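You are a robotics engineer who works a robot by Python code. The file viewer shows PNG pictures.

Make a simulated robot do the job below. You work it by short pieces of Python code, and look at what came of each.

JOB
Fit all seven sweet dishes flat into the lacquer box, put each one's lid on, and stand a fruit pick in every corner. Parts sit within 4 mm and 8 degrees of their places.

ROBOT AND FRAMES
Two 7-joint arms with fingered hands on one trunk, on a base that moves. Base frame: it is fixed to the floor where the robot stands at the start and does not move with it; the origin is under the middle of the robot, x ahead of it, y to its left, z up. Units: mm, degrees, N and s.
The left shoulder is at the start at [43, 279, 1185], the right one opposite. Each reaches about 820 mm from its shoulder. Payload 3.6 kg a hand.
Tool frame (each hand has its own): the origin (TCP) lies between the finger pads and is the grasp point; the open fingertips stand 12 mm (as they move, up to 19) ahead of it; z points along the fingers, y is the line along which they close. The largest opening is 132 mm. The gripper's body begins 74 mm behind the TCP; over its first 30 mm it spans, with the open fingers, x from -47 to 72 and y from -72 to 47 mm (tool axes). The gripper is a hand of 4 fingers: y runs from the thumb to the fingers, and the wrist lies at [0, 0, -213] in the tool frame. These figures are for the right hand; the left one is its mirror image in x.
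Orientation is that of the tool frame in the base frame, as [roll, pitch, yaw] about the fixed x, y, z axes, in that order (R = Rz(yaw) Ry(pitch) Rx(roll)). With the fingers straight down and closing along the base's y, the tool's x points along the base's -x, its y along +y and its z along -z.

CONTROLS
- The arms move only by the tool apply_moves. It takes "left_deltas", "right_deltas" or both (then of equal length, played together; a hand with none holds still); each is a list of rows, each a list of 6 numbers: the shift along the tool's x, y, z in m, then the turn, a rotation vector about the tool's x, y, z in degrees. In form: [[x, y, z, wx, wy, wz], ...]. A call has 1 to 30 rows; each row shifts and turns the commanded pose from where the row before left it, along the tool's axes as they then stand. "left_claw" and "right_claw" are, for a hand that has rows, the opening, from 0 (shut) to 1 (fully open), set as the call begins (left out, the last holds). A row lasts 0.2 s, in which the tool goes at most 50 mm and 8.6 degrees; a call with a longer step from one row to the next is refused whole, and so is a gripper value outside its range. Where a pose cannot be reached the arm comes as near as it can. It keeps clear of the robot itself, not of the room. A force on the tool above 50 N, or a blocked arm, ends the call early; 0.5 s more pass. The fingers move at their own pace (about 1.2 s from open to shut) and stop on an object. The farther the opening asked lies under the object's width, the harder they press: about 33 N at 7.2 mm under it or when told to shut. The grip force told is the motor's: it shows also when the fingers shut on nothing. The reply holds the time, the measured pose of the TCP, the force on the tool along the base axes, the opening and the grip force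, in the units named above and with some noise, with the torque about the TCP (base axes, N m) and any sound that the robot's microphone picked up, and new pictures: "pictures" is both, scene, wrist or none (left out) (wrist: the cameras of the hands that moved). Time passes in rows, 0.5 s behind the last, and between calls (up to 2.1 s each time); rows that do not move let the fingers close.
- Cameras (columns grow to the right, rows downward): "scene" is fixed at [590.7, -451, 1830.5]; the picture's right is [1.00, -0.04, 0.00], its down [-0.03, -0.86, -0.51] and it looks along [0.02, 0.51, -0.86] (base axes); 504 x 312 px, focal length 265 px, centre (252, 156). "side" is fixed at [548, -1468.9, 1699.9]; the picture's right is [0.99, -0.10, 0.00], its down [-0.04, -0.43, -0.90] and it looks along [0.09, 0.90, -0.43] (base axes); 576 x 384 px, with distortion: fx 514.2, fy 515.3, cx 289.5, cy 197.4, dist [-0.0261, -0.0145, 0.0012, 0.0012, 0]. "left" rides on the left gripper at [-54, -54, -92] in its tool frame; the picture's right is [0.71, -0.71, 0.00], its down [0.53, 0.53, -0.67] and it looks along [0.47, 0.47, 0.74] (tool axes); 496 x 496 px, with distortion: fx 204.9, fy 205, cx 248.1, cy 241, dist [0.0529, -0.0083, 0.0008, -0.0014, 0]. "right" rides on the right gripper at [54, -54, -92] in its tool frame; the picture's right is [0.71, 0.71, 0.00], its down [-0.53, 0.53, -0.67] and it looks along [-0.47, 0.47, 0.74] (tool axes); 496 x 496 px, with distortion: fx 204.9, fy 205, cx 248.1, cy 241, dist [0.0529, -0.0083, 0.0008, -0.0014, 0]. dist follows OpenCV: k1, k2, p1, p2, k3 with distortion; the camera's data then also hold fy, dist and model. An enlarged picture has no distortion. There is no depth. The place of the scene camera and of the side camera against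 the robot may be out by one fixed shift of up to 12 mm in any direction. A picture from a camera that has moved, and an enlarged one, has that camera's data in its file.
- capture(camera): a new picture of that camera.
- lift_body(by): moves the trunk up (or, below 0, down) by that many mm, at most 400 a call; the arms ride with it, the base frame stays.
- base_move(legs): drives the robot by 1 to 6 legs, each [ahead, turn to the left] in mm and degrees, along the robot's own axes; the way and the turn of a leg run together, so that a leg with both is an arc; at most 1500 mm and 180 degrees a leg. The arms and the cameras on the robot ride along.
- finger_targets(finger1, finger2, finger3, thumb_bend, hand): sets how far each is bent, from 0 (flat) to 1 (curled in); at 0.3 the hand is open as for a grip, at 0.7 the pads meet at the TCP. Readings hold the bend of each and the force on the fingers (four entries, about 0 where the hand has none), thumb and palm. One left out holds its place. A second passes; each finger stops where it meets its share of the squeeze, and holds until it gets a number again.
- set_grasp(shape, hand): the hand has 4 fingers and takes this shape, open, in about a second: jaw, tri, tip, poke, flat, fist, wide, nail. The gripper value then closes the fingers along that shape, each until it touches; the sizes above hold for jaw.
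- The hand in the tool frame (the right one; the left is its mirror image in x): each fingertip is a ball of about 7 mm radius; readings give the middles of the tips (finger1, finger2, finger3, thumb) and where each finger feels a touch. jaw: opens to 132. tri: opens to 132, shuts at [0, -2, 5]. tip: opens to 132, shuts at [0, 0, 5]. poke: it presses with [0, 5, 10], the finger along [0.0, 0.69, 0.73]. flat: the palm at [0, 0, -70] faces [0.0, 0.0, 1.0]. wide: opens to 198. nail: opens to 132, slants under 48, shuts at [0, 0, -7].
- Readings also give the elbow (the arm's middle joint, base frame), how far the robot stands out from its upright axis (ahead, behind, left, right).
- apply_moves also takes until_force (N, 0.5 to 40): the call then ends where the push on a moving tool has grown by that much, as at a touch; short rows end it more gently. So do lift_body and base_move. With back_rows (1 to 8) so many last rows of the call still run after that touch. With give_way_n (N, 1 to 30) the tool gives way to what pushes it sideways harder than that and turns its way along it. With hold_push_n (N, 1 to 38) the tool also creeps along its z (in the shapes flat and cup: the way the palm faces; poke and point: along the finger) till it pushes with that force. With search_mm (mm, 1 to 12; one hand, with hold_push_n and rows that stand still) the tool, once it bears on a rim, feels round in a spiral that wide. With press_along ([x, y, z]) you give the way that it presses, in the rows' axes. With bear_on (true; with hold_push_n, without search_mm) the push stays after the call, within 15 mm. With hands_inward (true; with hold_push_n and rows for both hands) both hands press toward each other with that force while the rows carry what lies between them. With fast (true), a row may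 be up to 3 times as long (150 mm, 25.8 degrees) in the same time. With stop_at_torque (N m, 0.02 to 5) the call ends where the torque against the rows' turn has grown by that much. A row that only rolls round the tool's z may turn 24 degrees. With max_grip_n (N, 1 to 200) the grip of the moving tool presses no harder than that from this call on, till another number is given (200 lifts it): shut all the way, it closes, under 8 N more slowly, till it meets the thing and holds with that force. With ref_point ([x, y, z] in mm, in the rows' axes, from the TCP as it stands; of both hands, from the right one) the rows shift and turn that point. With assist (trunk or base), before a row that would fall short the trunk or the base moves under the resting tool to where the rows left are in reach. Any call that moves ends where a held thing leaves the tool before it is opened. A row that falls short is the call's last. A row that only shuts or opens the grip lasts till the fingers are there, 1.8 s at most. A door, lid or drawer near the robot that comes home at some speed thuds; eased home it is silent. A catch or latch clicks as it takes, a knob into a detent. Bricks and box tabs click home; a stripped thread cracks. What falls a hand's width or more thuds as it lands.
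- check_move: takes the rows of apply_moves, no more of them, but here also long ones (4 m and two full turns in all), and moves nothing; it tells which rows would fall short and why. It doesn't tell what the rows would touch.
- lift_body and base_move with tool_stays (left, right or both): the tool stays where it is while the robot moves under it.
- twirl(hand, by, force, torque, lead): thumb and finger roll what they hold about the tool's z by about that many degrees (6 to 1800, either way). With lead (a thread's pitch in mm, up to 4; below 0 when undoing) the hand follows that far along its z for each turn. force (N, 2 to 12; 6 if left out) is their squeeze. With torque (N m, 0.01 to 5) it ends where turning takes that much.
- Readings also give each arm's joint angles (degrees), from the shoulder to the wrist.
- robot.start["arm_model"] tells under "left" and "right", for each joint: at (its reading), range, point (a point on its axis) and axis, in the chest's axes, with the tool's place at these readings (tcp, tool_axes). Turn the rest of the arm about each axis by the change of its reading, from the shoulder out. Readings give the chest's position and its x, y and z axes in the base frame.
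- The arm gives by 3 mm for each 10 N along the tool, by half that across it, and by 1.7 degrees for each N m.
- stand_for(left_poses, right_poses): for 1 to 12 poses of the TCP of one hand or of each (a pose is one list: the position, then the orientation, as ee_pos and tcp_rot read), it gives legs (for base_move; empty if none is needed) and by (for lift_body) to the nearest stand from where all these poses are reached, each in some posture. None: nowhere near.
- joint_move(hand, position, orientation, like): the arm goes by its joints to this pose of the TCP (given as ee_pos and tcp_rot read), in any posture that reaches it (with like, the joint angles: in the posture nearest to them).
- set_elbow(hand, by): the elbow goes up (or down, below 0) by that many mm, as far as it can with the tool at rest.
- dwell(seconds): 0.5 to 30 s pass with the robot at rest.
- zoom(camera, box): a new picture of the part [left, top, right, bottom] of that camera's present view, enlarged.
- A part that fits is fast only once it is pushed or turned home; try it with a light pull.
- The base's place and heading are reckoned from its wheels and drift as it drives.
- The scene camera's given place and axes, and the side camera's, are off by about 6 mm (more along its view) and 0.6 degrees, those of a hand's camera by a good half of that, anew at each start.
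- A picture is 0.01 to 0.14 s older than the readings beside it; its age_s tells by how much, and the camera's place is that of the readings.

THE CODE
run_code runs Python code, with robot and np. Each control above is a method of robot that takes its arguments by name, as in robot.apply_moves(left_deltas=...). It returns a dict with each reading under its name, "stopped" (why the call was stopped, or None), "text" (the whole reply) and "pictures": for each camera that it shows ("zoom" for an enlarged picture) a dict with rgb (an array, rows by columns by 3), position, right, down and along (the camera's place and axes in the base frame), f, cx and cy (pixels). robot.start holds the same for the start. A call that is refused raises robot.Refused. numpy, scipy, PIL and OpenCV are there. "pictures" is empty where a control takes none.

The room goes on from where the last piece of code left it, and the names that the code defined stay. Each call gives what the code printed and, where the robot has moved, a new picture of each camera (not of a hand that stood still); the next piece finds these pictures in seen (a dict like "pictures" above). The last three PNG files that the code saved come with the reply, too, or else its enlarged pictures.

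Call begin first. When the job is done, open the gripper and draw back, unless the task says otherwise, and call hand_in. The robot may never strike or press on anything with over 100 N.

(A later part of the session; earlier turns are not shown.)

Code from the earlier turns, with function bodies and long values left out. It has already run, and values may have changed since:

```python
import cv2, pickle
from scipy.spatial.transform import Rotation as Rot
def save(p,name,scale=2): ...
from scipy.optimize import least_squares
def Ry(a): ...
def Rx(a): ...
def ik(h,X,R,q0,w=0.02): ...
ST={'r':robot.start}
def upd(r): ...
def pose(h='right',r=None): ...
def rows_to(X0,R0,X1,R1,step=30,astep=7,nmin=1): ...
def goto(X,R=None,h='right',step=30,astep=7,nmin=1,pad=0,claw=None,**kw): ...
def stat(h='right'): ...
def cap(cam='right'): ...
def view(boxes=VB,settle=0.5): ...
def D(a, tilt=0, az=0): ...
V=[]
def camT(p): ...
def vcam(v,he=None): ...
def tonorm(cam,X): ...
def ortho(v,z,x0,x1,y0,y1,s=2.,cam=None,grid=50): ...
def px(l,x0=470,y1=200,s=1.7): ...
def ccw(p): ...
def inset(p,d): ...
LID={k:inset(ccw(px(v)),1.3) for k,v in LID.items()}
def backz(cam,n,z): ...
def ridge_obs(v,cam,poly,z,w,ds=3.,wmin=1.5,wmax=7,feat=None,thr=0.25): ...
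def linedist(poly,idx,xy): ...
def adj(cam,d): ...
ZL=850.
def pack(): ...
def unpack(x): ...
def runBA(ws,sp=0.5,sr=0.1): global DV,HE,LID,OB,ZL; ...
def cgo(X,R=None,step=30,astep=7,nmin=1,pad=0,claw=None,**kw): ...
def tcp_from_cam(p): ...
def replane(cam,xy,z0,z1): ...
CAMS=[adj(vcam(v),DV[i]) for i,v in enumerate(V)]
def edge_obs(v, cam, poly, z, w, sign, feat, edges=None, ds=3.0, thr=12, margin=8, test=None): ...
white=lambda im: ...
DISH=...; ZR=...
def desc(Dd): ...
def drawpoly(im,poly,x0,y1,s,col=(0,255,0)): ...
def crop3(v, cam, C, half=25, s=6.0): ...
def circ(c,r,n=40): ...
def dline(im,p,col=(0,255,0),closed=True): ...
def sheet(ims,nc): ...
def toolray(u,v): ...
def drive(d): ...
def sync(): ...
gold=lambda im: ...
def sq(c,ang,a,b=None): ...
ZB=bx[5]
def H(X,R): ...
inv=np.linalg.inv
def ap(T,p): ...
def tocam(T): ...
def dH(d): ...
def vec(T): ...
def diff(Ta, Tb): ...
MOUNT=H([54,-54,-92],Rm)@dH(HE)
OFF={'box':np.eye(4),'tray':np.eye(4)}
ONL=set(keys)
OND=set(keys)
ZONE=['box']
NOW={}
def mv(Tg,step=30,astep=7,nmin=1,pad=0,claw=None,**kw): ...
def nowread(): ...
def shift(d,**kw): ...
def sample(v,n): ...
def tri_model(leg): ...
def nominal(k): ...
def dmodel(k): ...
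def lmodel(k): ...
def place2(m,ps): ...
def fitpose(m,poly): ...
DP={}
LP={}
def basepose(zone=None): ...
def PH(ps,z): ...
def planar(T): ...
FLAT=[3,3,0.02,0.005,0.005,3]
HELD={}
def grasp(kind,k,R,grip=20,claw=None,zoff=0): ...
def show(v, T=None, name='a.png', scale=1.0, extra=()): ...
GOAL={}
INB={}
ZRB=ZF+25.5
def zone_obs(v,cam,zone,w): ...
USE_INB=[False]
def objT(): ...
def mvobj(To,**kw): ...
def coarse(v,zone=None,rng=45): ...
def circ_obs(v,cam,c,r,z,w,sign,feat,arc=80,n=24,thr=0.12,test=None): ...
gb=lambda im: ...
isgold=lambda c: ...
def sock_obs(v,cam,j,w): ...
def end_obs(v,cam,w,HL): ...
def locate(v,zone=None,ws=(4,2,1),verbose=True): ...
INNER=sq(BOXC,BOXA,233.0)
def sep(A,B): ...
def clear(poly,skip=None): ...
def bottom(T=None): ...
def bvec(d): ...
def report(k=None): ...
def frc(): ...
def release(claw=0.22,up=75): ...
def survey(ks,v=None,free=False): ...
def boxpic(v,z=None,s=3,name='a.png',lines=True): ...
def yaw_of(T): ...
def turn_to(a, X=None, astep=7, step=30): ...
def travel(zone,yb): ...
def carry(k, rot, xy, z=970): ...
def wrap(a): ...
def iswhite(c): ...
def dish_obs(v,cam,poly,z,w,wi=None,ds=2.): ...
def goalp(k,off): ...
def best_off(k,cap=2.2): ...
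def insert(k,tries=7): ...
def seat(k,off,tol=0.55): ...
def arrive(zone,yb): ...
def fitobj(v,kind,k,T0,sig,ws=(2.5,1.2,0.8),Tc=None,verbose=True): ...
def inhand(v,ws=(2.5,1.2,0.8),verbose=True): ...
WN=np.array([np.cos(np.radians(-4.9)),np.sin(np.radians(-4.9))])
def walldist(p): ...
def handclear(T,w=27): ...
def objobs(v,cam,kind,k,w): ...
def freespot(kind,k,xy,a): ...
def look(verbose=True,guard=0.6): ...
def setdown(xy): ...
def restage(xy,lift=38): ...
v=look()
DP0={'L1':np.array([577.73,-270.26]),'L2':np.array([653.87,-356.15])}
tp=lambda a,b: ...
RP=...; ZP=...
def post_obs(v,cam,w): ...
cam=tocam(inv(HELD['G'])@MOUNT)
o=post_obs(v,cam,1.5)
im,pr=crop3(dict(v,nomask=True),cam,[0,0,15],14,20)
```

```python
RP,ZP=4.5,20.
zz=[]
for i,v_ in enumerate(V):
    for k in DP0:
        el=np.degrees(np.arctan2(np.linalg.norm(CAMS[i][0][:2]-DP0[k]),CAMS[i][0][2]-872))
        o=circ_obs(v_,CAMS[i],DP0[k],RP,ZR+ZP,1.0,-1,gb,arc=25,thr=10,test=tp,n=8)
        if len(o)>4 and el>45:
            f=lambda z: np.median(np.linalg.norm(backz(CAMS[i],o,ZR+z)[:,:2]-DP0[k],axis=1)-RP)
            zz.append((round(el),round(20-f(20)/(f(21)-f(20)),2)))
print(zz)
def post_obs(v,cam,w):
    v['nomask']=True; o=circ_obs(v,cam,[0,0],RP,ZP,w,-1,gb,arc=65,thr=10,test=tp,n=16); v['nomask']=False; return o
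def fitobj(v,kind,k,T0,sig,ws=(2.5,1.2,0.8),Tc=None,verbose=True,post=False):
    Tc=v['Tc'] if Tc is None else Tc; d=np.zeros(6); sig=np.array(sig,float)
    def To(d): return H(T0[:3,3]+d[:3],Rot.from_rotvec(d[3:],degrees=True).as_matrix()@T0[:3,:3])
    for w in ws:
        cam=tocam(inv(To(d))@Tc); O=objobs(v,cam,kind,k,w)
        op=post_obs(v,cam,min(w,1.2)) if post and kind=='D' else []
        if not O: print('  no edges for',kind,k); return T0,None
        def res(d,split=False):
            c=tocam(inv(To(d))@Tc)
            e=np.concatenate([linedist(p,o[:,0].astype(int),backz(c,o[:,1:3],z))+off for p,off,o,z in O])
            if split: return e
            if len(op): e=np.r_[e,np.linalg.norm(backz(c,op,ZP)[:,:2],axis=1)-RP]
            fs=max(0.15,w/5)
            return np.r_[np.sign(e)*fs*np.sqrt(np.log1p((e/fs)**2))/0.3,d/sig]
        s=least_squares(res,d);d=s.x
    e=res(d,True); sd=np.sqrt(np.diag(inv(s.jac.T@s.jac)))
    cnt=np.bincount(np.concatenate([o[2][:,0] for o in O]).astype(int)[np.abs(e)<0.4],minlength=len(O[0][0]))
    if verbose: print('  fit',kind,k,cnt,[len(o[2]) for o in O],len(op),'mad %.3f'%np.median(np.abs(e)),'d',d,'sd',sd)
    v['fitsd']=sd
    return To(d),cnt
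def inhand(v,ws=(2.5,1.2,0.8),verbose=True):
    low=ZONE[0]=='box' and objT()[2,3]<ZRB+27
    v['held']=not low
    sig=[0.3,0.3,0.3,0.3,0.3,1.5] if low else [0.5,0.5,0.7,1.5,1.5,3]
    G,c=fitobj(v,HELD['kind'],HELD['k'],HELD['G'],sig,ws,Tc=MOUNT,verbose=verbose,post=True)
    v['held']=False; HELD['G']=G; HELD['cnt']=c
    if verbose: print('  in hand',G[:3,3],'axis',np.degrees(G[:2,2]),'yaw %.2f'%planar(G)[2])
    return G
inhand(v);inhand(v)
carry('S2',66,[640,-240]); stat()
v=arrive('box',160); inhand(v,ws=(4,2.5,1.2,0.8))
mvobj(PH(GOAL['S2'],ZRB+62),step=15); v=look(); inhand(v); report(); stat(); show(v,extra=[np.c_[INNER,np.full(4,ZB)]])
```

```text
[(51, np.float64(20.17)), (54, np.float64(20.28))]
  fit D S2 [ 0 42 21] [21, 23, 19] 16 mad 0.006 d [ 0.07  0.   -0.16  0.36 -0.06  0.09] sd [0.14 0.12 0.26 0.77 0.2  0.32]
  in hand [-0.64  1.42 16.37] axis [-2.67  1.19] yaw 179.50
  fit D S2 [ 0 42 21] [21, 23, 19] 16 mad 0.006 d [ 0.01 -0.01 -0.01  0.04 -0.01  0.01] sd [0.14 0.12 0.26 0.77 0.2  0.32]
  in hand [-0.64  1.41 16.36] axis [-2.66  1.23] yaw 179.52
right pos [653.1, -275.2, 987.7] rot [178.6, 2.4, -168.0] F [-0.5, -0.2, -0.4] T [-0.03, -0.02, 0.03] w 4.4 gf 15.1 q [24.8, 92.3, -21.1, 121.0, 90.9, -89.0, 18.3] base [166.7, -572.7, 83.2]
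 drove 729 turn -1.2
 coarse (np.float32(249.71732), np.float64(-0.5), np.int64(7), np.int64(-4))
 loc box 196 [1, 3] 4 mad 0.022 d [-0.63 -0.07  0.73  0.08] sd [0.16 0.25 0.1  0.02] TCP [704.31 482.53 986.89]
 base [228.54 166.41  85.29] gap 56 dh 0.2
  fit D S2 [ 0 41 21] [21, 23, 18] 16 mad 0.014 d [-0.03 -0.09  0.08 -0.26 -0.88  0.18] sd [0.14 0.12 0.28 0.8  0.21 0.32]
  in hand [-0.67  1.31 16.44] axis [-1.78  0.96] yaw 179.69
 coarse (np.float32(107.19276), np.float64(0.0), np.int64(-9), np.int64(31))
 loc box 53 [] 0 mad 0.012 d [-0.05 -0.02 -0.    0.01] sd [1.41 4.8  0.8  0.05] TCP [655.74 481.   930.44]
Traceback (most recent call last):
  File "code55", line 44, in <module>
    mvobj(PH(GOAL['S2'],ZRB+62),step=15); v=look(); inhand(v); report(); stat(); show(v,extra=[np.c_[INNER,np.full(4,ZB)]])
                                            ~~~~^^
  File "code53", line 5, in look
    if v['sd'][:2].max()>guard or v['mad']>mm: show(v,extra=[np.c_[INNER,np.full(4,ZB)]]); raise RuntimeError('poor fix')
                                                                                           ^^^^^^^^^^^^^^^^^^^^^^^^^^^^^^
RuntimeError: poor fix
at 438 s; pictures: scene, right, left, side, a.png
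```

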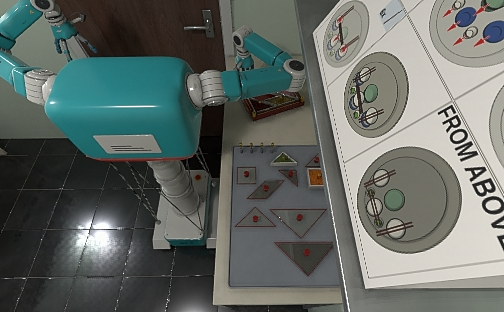

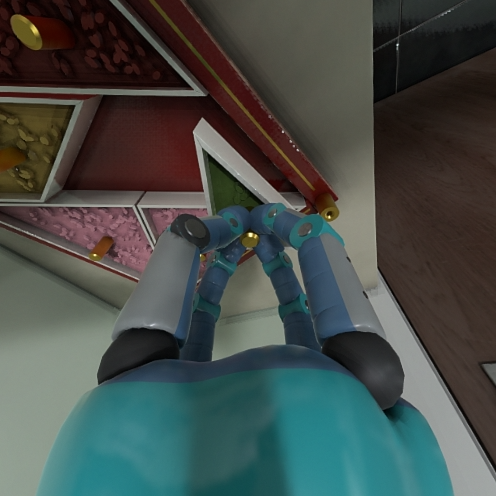

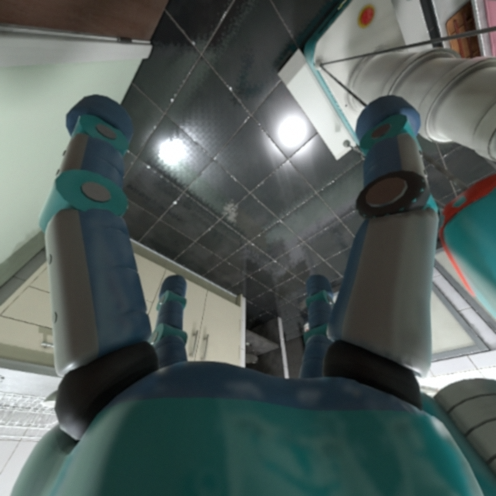

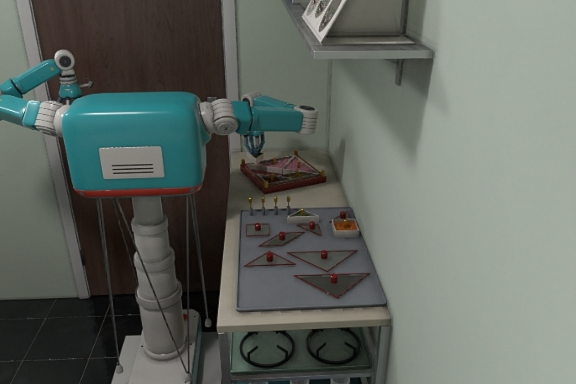

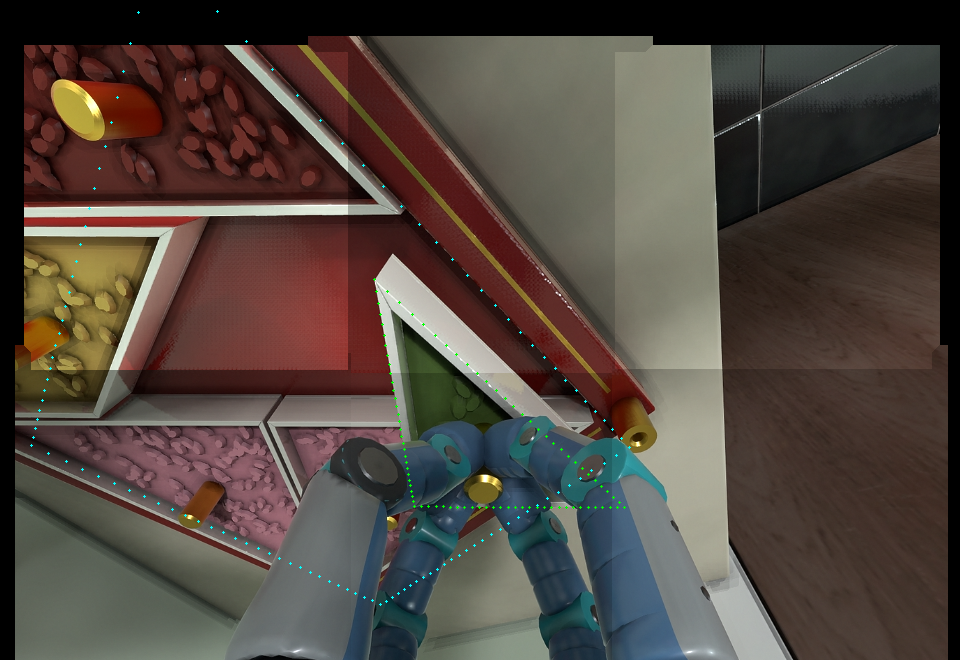

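```python
OFF['box']=H([-9,31,0],np.eye(3))@OFF['box']; USE_INB[0]=True; ZP=20.1
def look(verbose=True,guard=0.6):
    v=view(); o=OFF[ZONE[0]].copy(); n0=NOW['T'].copy(); locate(v,verbose=False,ws=(4,2.5,1.5,1)); mm=0.15 if ZONE[0]=='box' else 0.35
    if v['sd'][:2].max()>guard or v['mad']>mm:
        show(v,extra=[np.c_[INNER,np.full(4,ZB)]]); print(v['sd'],v['mad'],v['n']); OFF[ZONE[0]]=o; NOW['T']=n0; NOW['v']=v; raise RuntimeError('poor fix')
    if verbose: print(' loc',v['n'],'mad %.3f'%v['mad'],'sd',v['sd'][:3])
    if HELD.get('kind') in ('D','L'): inhand(v,verbose=False)
    return v
v=view(); locate(v,ws=(4,2.9,2.5,1.5,1)); inhand(v); report()
def outl(): return [np.c_[INNER,np.full(4,ZB)]]+[np.c_[place2(dmodel(k),ps),np.full(len(dmodel(k)),ZRB)] for k,ps in INB.items()]
show(v,extra=outl())
```

```text
loc box 210 [] 1 mad 0.046 d [0.23 0.19 0.39 0.03] sd [0.1  0.19 0.15 0.03] TCP [646.9  512.04 930.63]
  fit D S2 [ 0 42 21] [21, 23, 19] 16 mad 0.011 d [-0.04  0.01  0.14 -0.02 -0.13  0.01] sd [0.14 0.13 0.28 0.79 0.2  0.33]
  in hand [-0.71  1.33 16.57] axis [-1.66  0.95] yaw 179.69
  off goal (box axes) [ 0.44  0.33 59.87] tilt [-0.04 -0.14] yaw 0.10 bottom z [59.95 59.75 59.91] clear {'w2': 1.56, 'w3': 1.23, 'L2': 1.85, 'M': 3.69}
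at 438 s; pictures: scene, side, a.png
```

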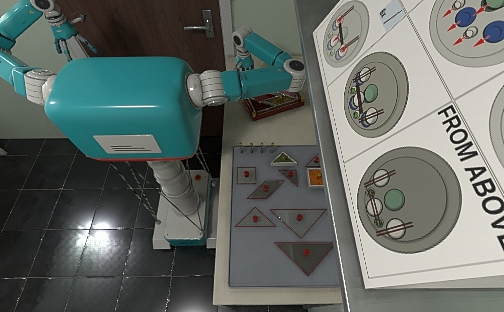

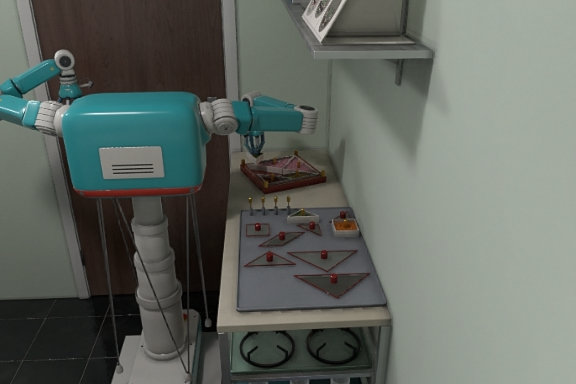

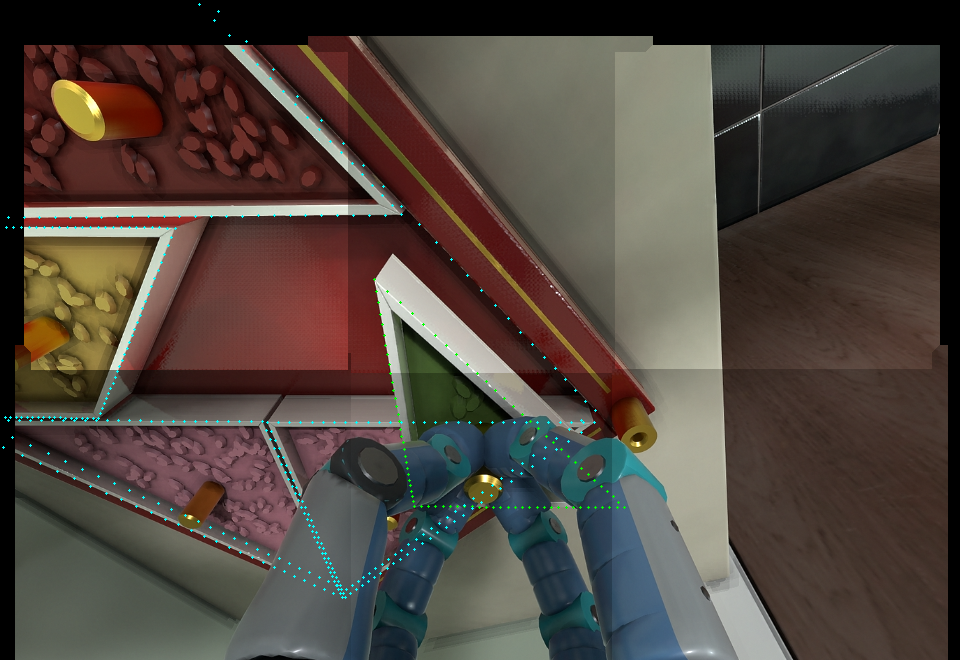

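```python
v,ok=insert('S2')
if ok: v=seat('S2',[-0.8,1.4],tol=0.7)
show(v,extra=outl(),scale=0.7)
```

```text
best offset [ 1.36 -1.    0.  ] {'w2': 2.82, 'w3': 2.2, 'L2': 2.2, 'M': 3.34}
 loc 180 mad 0.035 sd [0.08 0.18 0.13]
  off goal (box axes) [ 1.45 -0.89 30.63] tilt [-0.24 -0.13] yaw -0.02 bottom z [30.67 30.35 30.88] clear {'w2': 2.82, 'w3': 2.29, 'L2': 2.13, 'M': 3.4}
  off goal (box axes) [ 0.89 -1.08  3.44] tilt [-0.14 -0.2 ] yaw -0.09 bottom z [3.54 3.2  3.58] clear {'w2': 2.96, 'w3': 1.71, 'L2': 2.55, 'M': 2.9}
  F [ 0.33  0.12 -0.75]
  off goal (box axes) [-1.06  1.38  1.55] tilt [-0.13  0.29] yaw -0.14 bottom z [1.35 1.61 1.7 ] clear {'w2': 0.41, 'w3': -0.5, 'L2': 2.23, 'M': 4.42}
  F [-0.06  0.07 -0.5 ]
STOPPED: stopped in row 4 (right hand): the force on the tool changed by as much as was asked; the commanded pose now lies on the row's line, as far along as the tool got
  off goal (box axes) [-0.91  1.6   0.09] tilt [-0.2   0.23] yaw 0.10 bottom z [-0.09  0.05  0.31] clear {'w2': 0.31, 'w3': -0.28, 'L2': 2.05, 'M': 4.19}
  F [0.31 0.5  1.53]
at 447 s; pictures: scene, right, side, a.png
```

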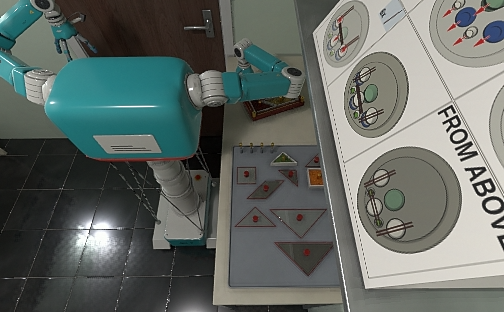

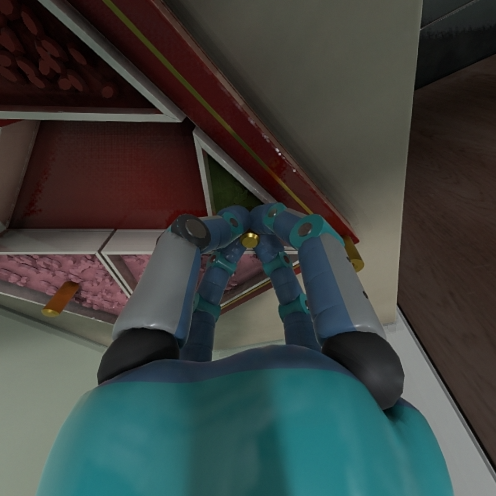

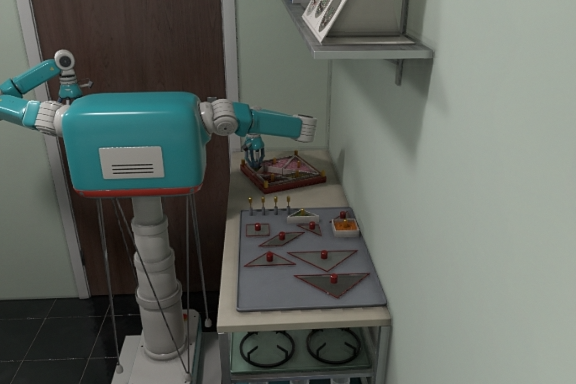

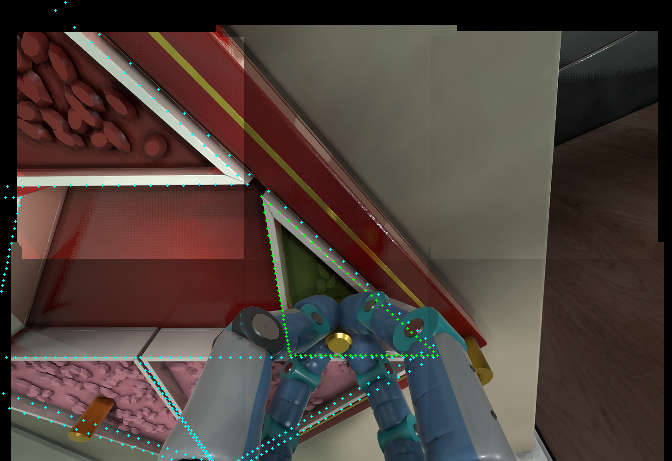

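```python
k=release(claw=0.2)
def elbow_to(z=1210):
    e=ST['r']['right_elbow'][2]
    if abs(e-z)>25: upd(robot.set_elbow(hand='right',by=float(z-e))); nowread()
    print(' elbow',e,'->',ST['r']['right_elbow'])
turn_to(-30,[720,490,1000]); elbow_to()
USE_INB[0]=False; v=survey(list(INB)); USE_INB[0]=True; boxpic(v,s=2)
turn_to(-5,[720,480,1000])
v=arrive('tray',-270)
turn_to(45,[680,60,1000]); v=view(); locate(v); VP=[v]
turn_to(-5,[720,110,985]); v=view(); locate(v); VP.append(v)
im=np.hstack([ortho(dict(v_,nomask=True),826,540,800,60,220,2.2,tocam(v_['Tc']),20) for v_ in VP]); save(im,'b.png',1)
```

```text
elbow 1198.1 -> [858.2, 178.6, 1198.1]
 loc box 228 [0, 3] 4 mad 0.020 d [0.14 0.56 0.65 0.13] sd [0.2  0.4  0.07 0.01] TCP [ 720.09  491.08 1000.28]
   L1 [ 7  0 18] off [ 0.78 -0.06  0.  ] rot [ 0.   -0.   -0.06] {'w0': 1.72, 'w1': -0.05, 'w2': 1.92, 'L2': 2.39, 'P': 1.41}
   L2 [20 93 98] off [0.44 0.93 0.03] rot [0.   0.   0.01] {'w1': 1.39, 'w2': -0.1, 'w3': 2.26, 'L1': 2.27, 'S2': 1.82}
   P [50 47 16  0] off [-0.   0.3  0. ] rot [-0.   -0.   -0.53] {'w0': 0.47, 'w1': 2.09, 'L1': 1.58, 'M': 2.4}
   M [70 94 70] off [-0.74 -1.05  0.03] rot [-0.   -0.    0.08] {'w0': -0.06, 'w3': 0.2, 'P': 2.47, 'S2': 4.03}
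   S2 [47 69 47] off [-0.72  1.61  0.03] rot [ 0.   -0.    0.05] {'w2': 0.23, 'w3': 0.07, 'L2': 1.7, 'M': 3.95}
 drove -437 turn 0.3
 coarse (np.float32(669.53314), np.float64(-0.5), np.int64(-1), np.int64(-3))
 loc tray 301 [] 0 mad 0.047 d [-0.63  0.03 -0.02  0.04] sd [0.1  0.18 0.11 0.01] TCP [676.4   58.59 999.55]
 base [ 189.12 -255.47   86.34] gap 59 dh 1.2
 loc tray 378 [] 0 mad 0.043 d [ 0.12 -0.8  -0.65  0.05] sd [0.14 0.21 0.07 0.01] TCP [679.94  59.33 999.74]
 loc tray 356 [] 0 mad 0.057 d [ 0.96 -0.22  0.17  0.12] sd [0.11 0.2  0.14 0.01] TCP [720.36 110.33 984.24]
at 465 s; pictures: scene, right, left, side, a.png, b.png
```

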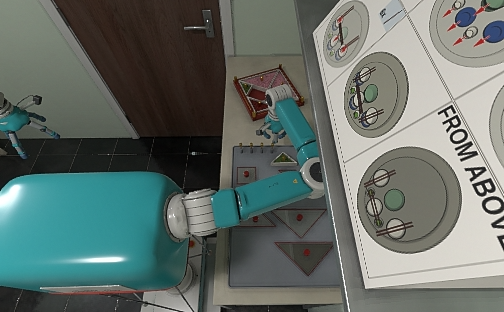

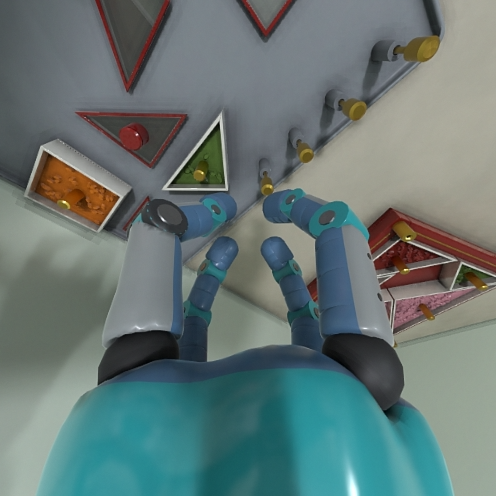

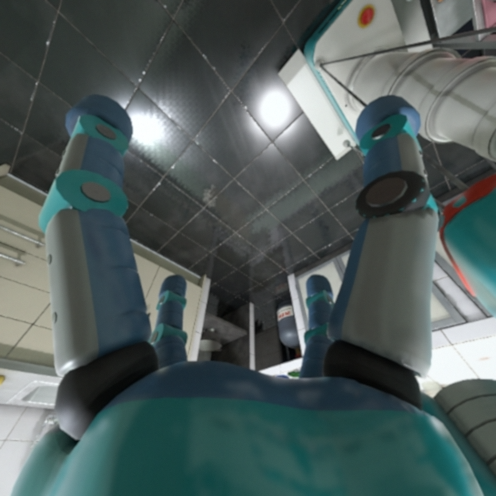

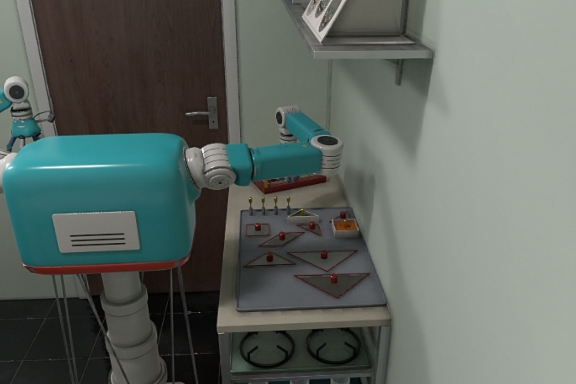

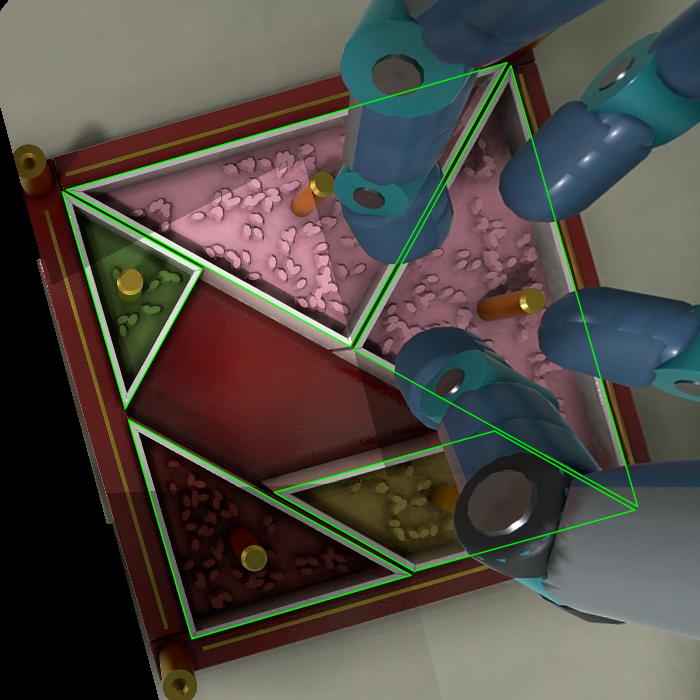

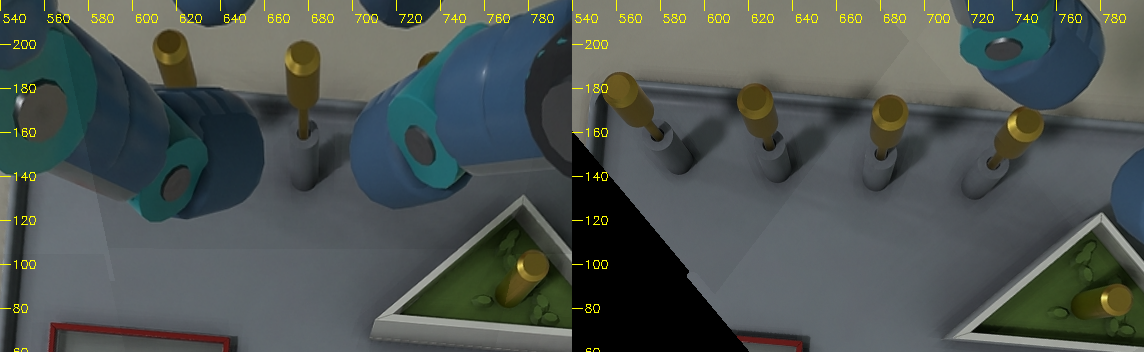

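```python
turn_to(-5,[*DP['S1'][:2],940]); v=look()
r=grasp('D','S1',D(-5),grip=15,claw=0.18)
r=shift([0,0,12],step=4); v=look(); inhand(v); print(frc(),diff(objT(),PH(DP['S1'],ZR))); show(v,name='b.png',scale=0.6)
carry('S1',21,[720,70]); stat()
v=arrive('box',110); inhand(v,ws=(4,2.5,1.2,0.8))
mvobj(PH(GOAL['S1'],ZRB+62),step=15); v=look(); inhand(v); report(); stat(); show(v,extra=outl())
```

```text
loc 267 mad 0.034 sd [0.11 0.21 0.12]
 loc tray 203 [] 0 mad 0.041 d [ 0.61  0.69 -0.39  0.04] sd [0.07 0.16 0.11 0.02] TCP [765.38  80.33 887.85]
  fit D S1 [26 33  0] [26, 33] 0 mad 0.008 d [-0.08  0.01  0.    0.    0.    0.04] sd [0.11 0.09 0.02 0.   0.   0.17]
 loc tray 171 [] 0 mad 0.045 d [ 0.39 -0.99  0.3  -0.1 ] sd [0.07 0.16 0.11 0.02] TCP [764.7   79.9  868.14]
  fit D S1 [18 25  0] [18, 25] 0 mad 0.007 d [-0.07  0.01  0.    0.    0.    0.01] sd [0.15 0.15 0.02 0.   0.   0.27]
  centring error [ 0.37 -0.01 -0.5  -0.01  0.03 -0.12]
right pos [797.6, 35.2, 869.0] rot [-179.9, 0.0, 171.1] F [0.0, -0.7, 0.4] T [0.01, -0.02, 0.03] w 7.2 gf 10.6 q [15.7, 82.0, -24.8, 95.8, 81.6, -80.1, 15.1] base [201.1, -260.4, 82.4]
  fingers [9.4, 10.0, 10.3, 0.0, 10.5, 0.0] [[9.9, -0.3, 4.4], [0.2, 9.8, 5.2], [-9.9, 0.2, 6.1], [0.6, -10.0, 5.4]]
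 loc 155 mad 0.033 sd [0.08 0.18 0.18]
  fit D S1 [19 45  0] [19, 25, 20] 16 mad 0.006 d [ 0.04  0.   -0.02 -0.03  0.18 -0.08] sd [0.13 0.14 0.28 0.2  0.81 0.33]
  in hand [-0.08  0.39 15.67] axis [-1.16 -0.  ] yaw 89.46
[-0.14 -0.2  -0.66] [-0.55  0.39 13.34  0.1   1.4   0.29]
right pos [751.4, 29.9, 983.5] rot [180.0, 1.1, -168.3] F [0.3, 0.5, -1.1] T [0.04, -0.02, 0.02] w 7.3 gf 14.7 q [19.7, 92.3, -16.8, 109.3, 92.0, -89.9, 5.1] base [201.1, -260.4, 82.4]
 drove 367 turn -0.7
 coarse (np.float32(287.61993), np.float64(-0.5), np.int64(5), np.int64(-5))
 loc box 468 [1, 2, 3] 1 mad 0.052 d [ 0.11 -0.59 -0.69 -0.06] sd [0.12 0.1  0.08 0.01] TCP [751.85 427.38 984.63]
 base [224.75 100.89  85.64] gap 54 dh 0.5
  fit D S1 [19 45  0] [19, 25, 20] 16 mad 0.008 d [ 0.08  0.06 -0.01 -0.06  0.04 -0.6 ] sd [0.13 0.14 0.28 0.2  0.82 0.33]
  in hand [-0.    0.45 15.66] axis [-1.2  -0.05] yaw 88.86
 loc 468 mad 0.053 sd [0.1  0.06 0.05]
  fit D S1 [19 45  0] [19, 25, 20] 16 mad 0.006 d [ 0.    0.    0.    0.01  0.01 -0.  ] sd [0.13 0.13 0.28 0.2  0.82 0.32]
  in hand [-0.01  0.46 15.58] axis [-1.24  0.56] yaw 88.36
  off goal (box axes) [ 0.2   0.03 61.27] tilt [-0.56  0.01] yaw 0.40 bottom z [60.92 61.62 61.29] clear {'L1': 1.56, 'L2': 2.63, 'P': -0.6, 'M': 2.9}
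right pos [820.4, 404.4, 931.2] rot [-180.0, 1.0, -169.0] F [-0.4, 0.3, -0.5] T [0.01, 0.01, 0.0] w 7.8 gf 15.4 q [21.2, 84.9, -22.2, 102.7, 84.5, -87.8, 1.6] base [255.6, 95.6, 81.6]
at 483 s; pictures: scene, right, left, side, b.png, a.png
```

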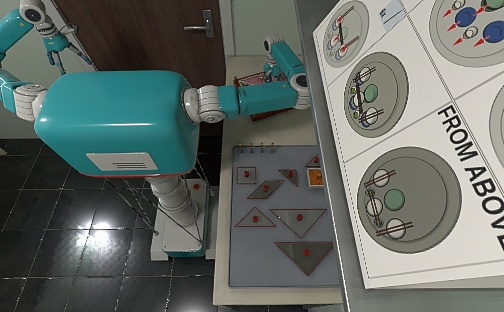

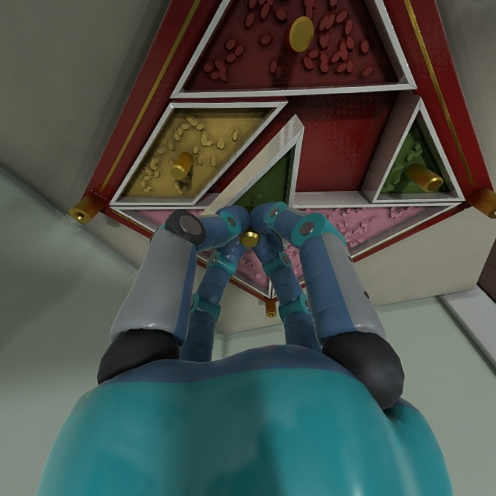

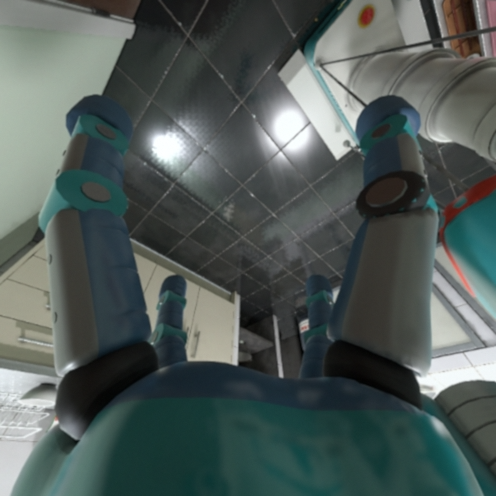

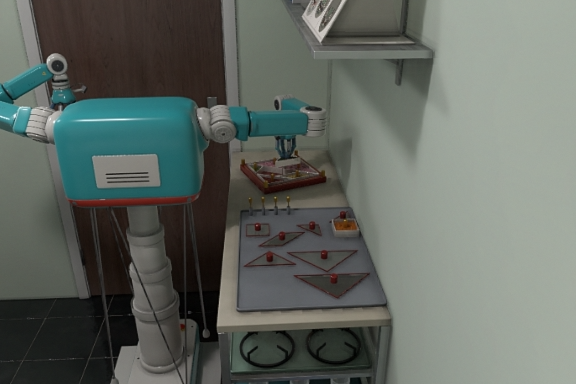

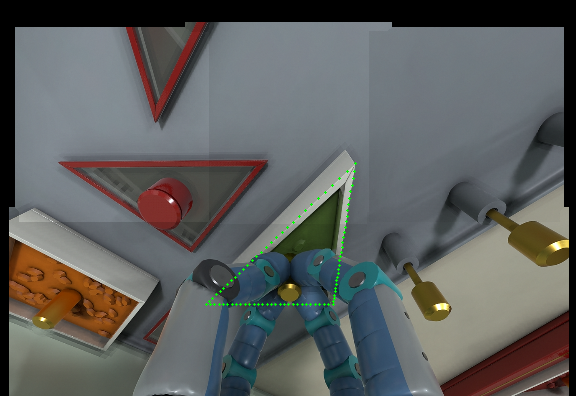

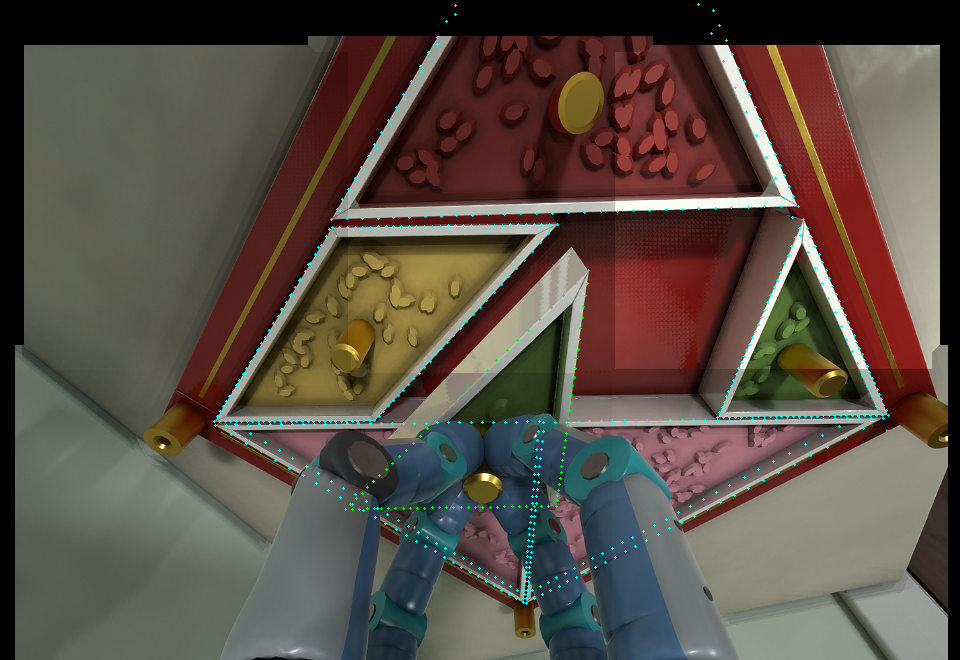

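```python
v,ok=insert('S1')
if ok: v=seat('S1',[0.9,0.1,-0.2],tol=0.7)
show(v,extra=outl(),scale=0.7)
```

```text
best offset [-2.13  1.61 -0.45] {'L1': 2.13, 'L2': 2.52, 'P': 2.05, 'M': 2.99}
 loc 443 mad 0.053 sd [0.09 0.06 0.05]
  off goal (box axes) [-2.81  1.41 29.78] tilt [0.48 0.2 ] yaw 0.16 bottom z [30.12 29.66 29.55] clear {'L1': 2.57, 'L2': 3.28, 'P': 1.5, 'M': 2.23}
  off goal (box axes) [-1.53  0.95  3.81] tilt [0.47 0.2 ] yaw 0.56 bottom z [4.14 3.7  3.58] clear {'L1': 1.62, 'L2': 2.89, 'P': 0.66, 'M': 2.62}
  F [-0.08 -0.16 -0.76]
  off goal (box axes) [0.28 0.38 2.37] tilt [ 0.34 -0.3 ] yaw -0.02 bottom z [2.53 1.91 2.67] clear {'L1': 1.22, 'L2': 1.71, 'P': 0.52, 'M': 3.82}
  F [-0.12 -0.2  -0.63]
STOPPED: stopped in row 4 (right hand): the force on the tool changed by as much as was asked; the commanded pose now lies on the row's line, as far along as the tool got
  off goal (box axes) [ 0.62 -0.21  0.2 ] tilt [ 0.34 -0.25] yaw -0.37 bottom z [ 0.38 -0.21  0.45] clear {'L1': 1.3, 'L2': 2.52, 'P': 0.29, 'M': 3.8}
  F [0.32 1.   2.2 ]
at 492 s; pictures: scene, right, side, a.png
```

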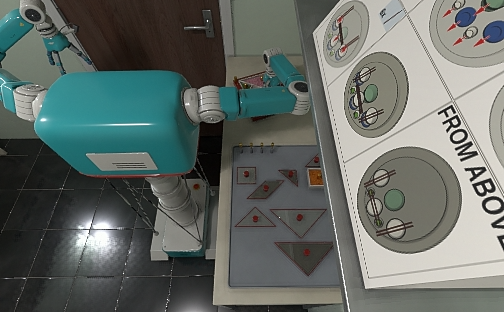

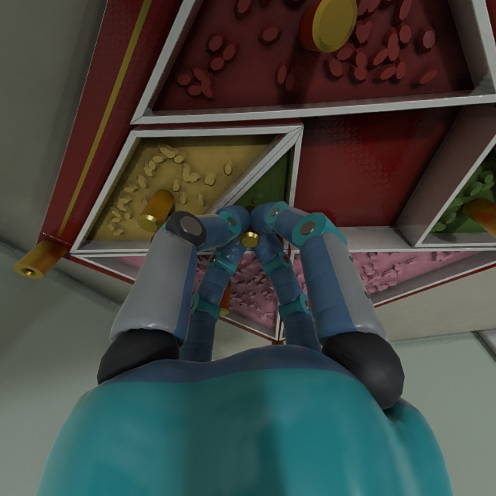

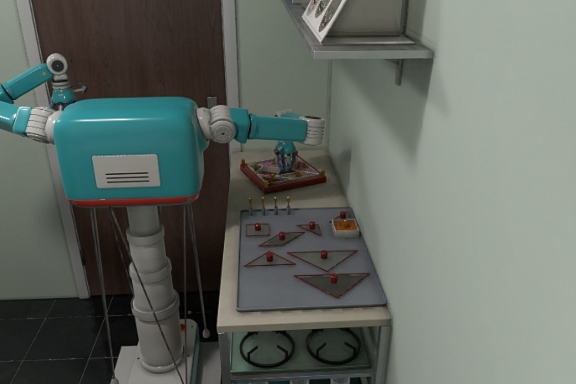

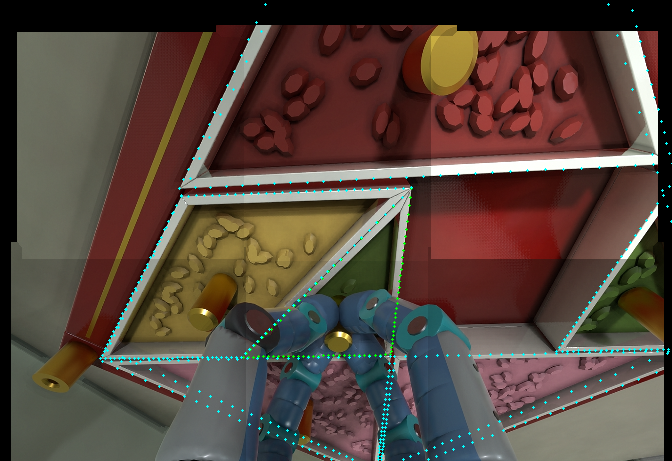

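```python
k=release(claw=0.2)
turn_to(20,[750,460,1000]); elbow_to()
USE_INB[0]=False; v=survey(list(INB)); USE_INB[0]=True; boxpic(v,s=2)
GOAL['Q'][2]=-28.91; best_off('Q',3)
turn_to(-30,[740,440,1000])
v=arrive('tray',-330)
print('free',freespot('D','Q',[800,92],-5))
R=D(-49.9,13,-4.9)
mv(H([840,-14,935],R),claw=0.18); v=look(); stat(); print(ST['r']['right_elbow'])
mv(H(np.r_[DP['Q'][:2]-4*WN,900]-5*R[:,2],R),step=8,until_force=4); v=look(); print(handclear(NOW['T'],24))
r=grasp('D','Q',R,grip=14,claw=0.18,zoff=1)
r=shift([-3,0,7],step=3); v=look(); inhand(v); print(frc(),diff(objT(),PH(DP['Q'],ZR))); show(v,name='b.png',scale=0.7)
```

```text
elbow 1175.0 -> [848.7, 132.5, 1205.6]
 loc box 211 [1, 2, 3] 3 mad 0.025 d [ 0.2   0.96 -0.31 -0.04] sd [0.2  0.15 0.08 0.02] TCP [ 752.13  461.85 1000.64]
   L1 [98 38 16] off [ 0.94 -0.21  0.02] rot [-0.   -0.   -0.01] {'w0': 1.6, 'w1': -0.12, 'w2': 2.04, 'L2': 2.54, 'P': 1.61, 'S1': 1.45}
   L2 [34 39 98] off [0.45 0.98 0.03] rot [ 0.    0.   -0.03] {'w1': 1.35, 'w2': -0.2, 'w3': 2.29, 'L1': 2.54, 'S2': 1.76, 'S1': 2.56}
   P [70 44 70 47] off [0.27 0.21 0.01] rot [ 0.   -0.   -0.46] {'w0': 0.48, 'w1': 1.78, 'L1': 1.48, 'M': 2.61, 'S1': 0.36}
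   M [ 37 101  42] off [-0.6  -0.98  0.04] rot [0.   0.   0.05] {'w0': 0.03, 'w3': 0.37, 'P': 2.5, 'S2': 4.01, 'S1': 3.46}
   S2 [47 69 43] off [-0.71  1.73  0.02] rot [0.   0.   0.05] {'w2': 0.11, 'w3': 0.09, 'L2': 1.67, 'M': 4.08}
   S1 [47 62 47] off [ 0.65 -0.05  0.01] rot [ 0.   -0.   -0.16] {'L1': 1.41, 'L2': 2.37, 'P': 0.31, 'M': 3.5}
 best offset [ 0.3   0.62 -0.03] {'w3': 1.51, 'L1': 2.32, 'L2': 1.66, 'P': 2.05, 'M': 2.85, 'S2': 2.73, 'S1': 1.9}
 drove -434 turn 0.2
 coarse (np.float32(971.90485), np.float64(-0.5), np.int64(3), np.int64(-5))
 loc tray 318 [] 0 mad 0.049 d [-0.79 -0.49 -0.51  0.17] sd [0.13 0.1  0.11 0.01] TCP [698.2   15.88 998.29]
 base [ 190.39 -331.17   86.62] gap 51 dh 1.5
free 15.15882650057413
 loc 201 mad 0.074 sd [0.15 0.14 0.11]
right pos [868.9, -70.5, 932.7] rot [170.8, 9.0, 125.0] F [0.2, -0.1, 0.3] T [0.01, 0.01, -0.02] w 24.0 gf 0.0 q [19.4, 98.0, -34.1, 96.6, 83.7, -75.1, 57.3] base [196.4, -333.5, 82.0]
[789.4, -340.8, 1225.4]
 loc 161 mad 0.052 sd [0.13 0.14 0.12]
{'tip': 27.4, 'dip': 22.3, 'knuckle': 17.5, 'palm': 17.4, 'wrist': 29.9, 'cam': 123.0}
 loc tray 142 [] 0 mad 0.048 d [ 0.25 -0.24  0.9   0.06] sd [0.13 0.13 0.12 0.04] TCP [893.74 -17.19 889.22]
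  fit D Q [29  0 25 46] [54, 46] 0 mad 0.021 d [-0.04 -0.04  0.   -0.    0.   -0.01] sd [0.05 0.05 0.02 0.   0.   0.11]
 loc tray 109 [] 0 mad 0.035 d [-0.97 -0.28  0.06  0.11] sd [0.12 0.14 0.13 0.05] TCP [894.15 -17.47 867.92]
  fit D Q [15  0 14 46] [29, 46] 0 mad 0.024 d [ 0.02 -0.02  0.    0.    0.   -0.02] sd [0.05 0.08 0.02 0.   0.   0.13]
  centring error [-0.8  -0.02  0.58 -0.02 -0.22 -0.22]
right pos [921.2, -78.3, 867.3] rot [171.0, 8.9, 125.2] F [-1.4, 1.2, 0.2] T [-0.01, 0.02, 0.03] w 8.2 gf 13.5 q [18.0, 89.3, -36.9, 81.5, 79.6, -69.4, 47.2] base [196.4, -333.5, 82.0]
  fingers [13.1, 12.5, 11.2, 0.0, 12.0, 0.0] [[11.1, 0.5, 3.8], [-0.4, 11.0, 5.5], [-8.6, -0.5, 4.9], [-0.2, -9.2, 3.8]]
 loc 62 mad 0.074 sd [0.19 0.29 0.15]
  fit D Q [14  0 13 70] [27, 46, 24] 14 mad 0.035 d [ 0.03  0.04 -0.01  0.02 -0.09  0.  ] sd [0.06 0.07 0.13 0.34 0.32 0.19]
  in hand [ 2.92 -0.52 15.28] axis [-6.71  7.71] yaw 135.32
[-0.28 -0.05 -0.47] [-3.17  2.12  8.6  -0.99 -2.45 -0.08]
at 517 s; pictures: scene, right, left, side, a.png, b.png
```

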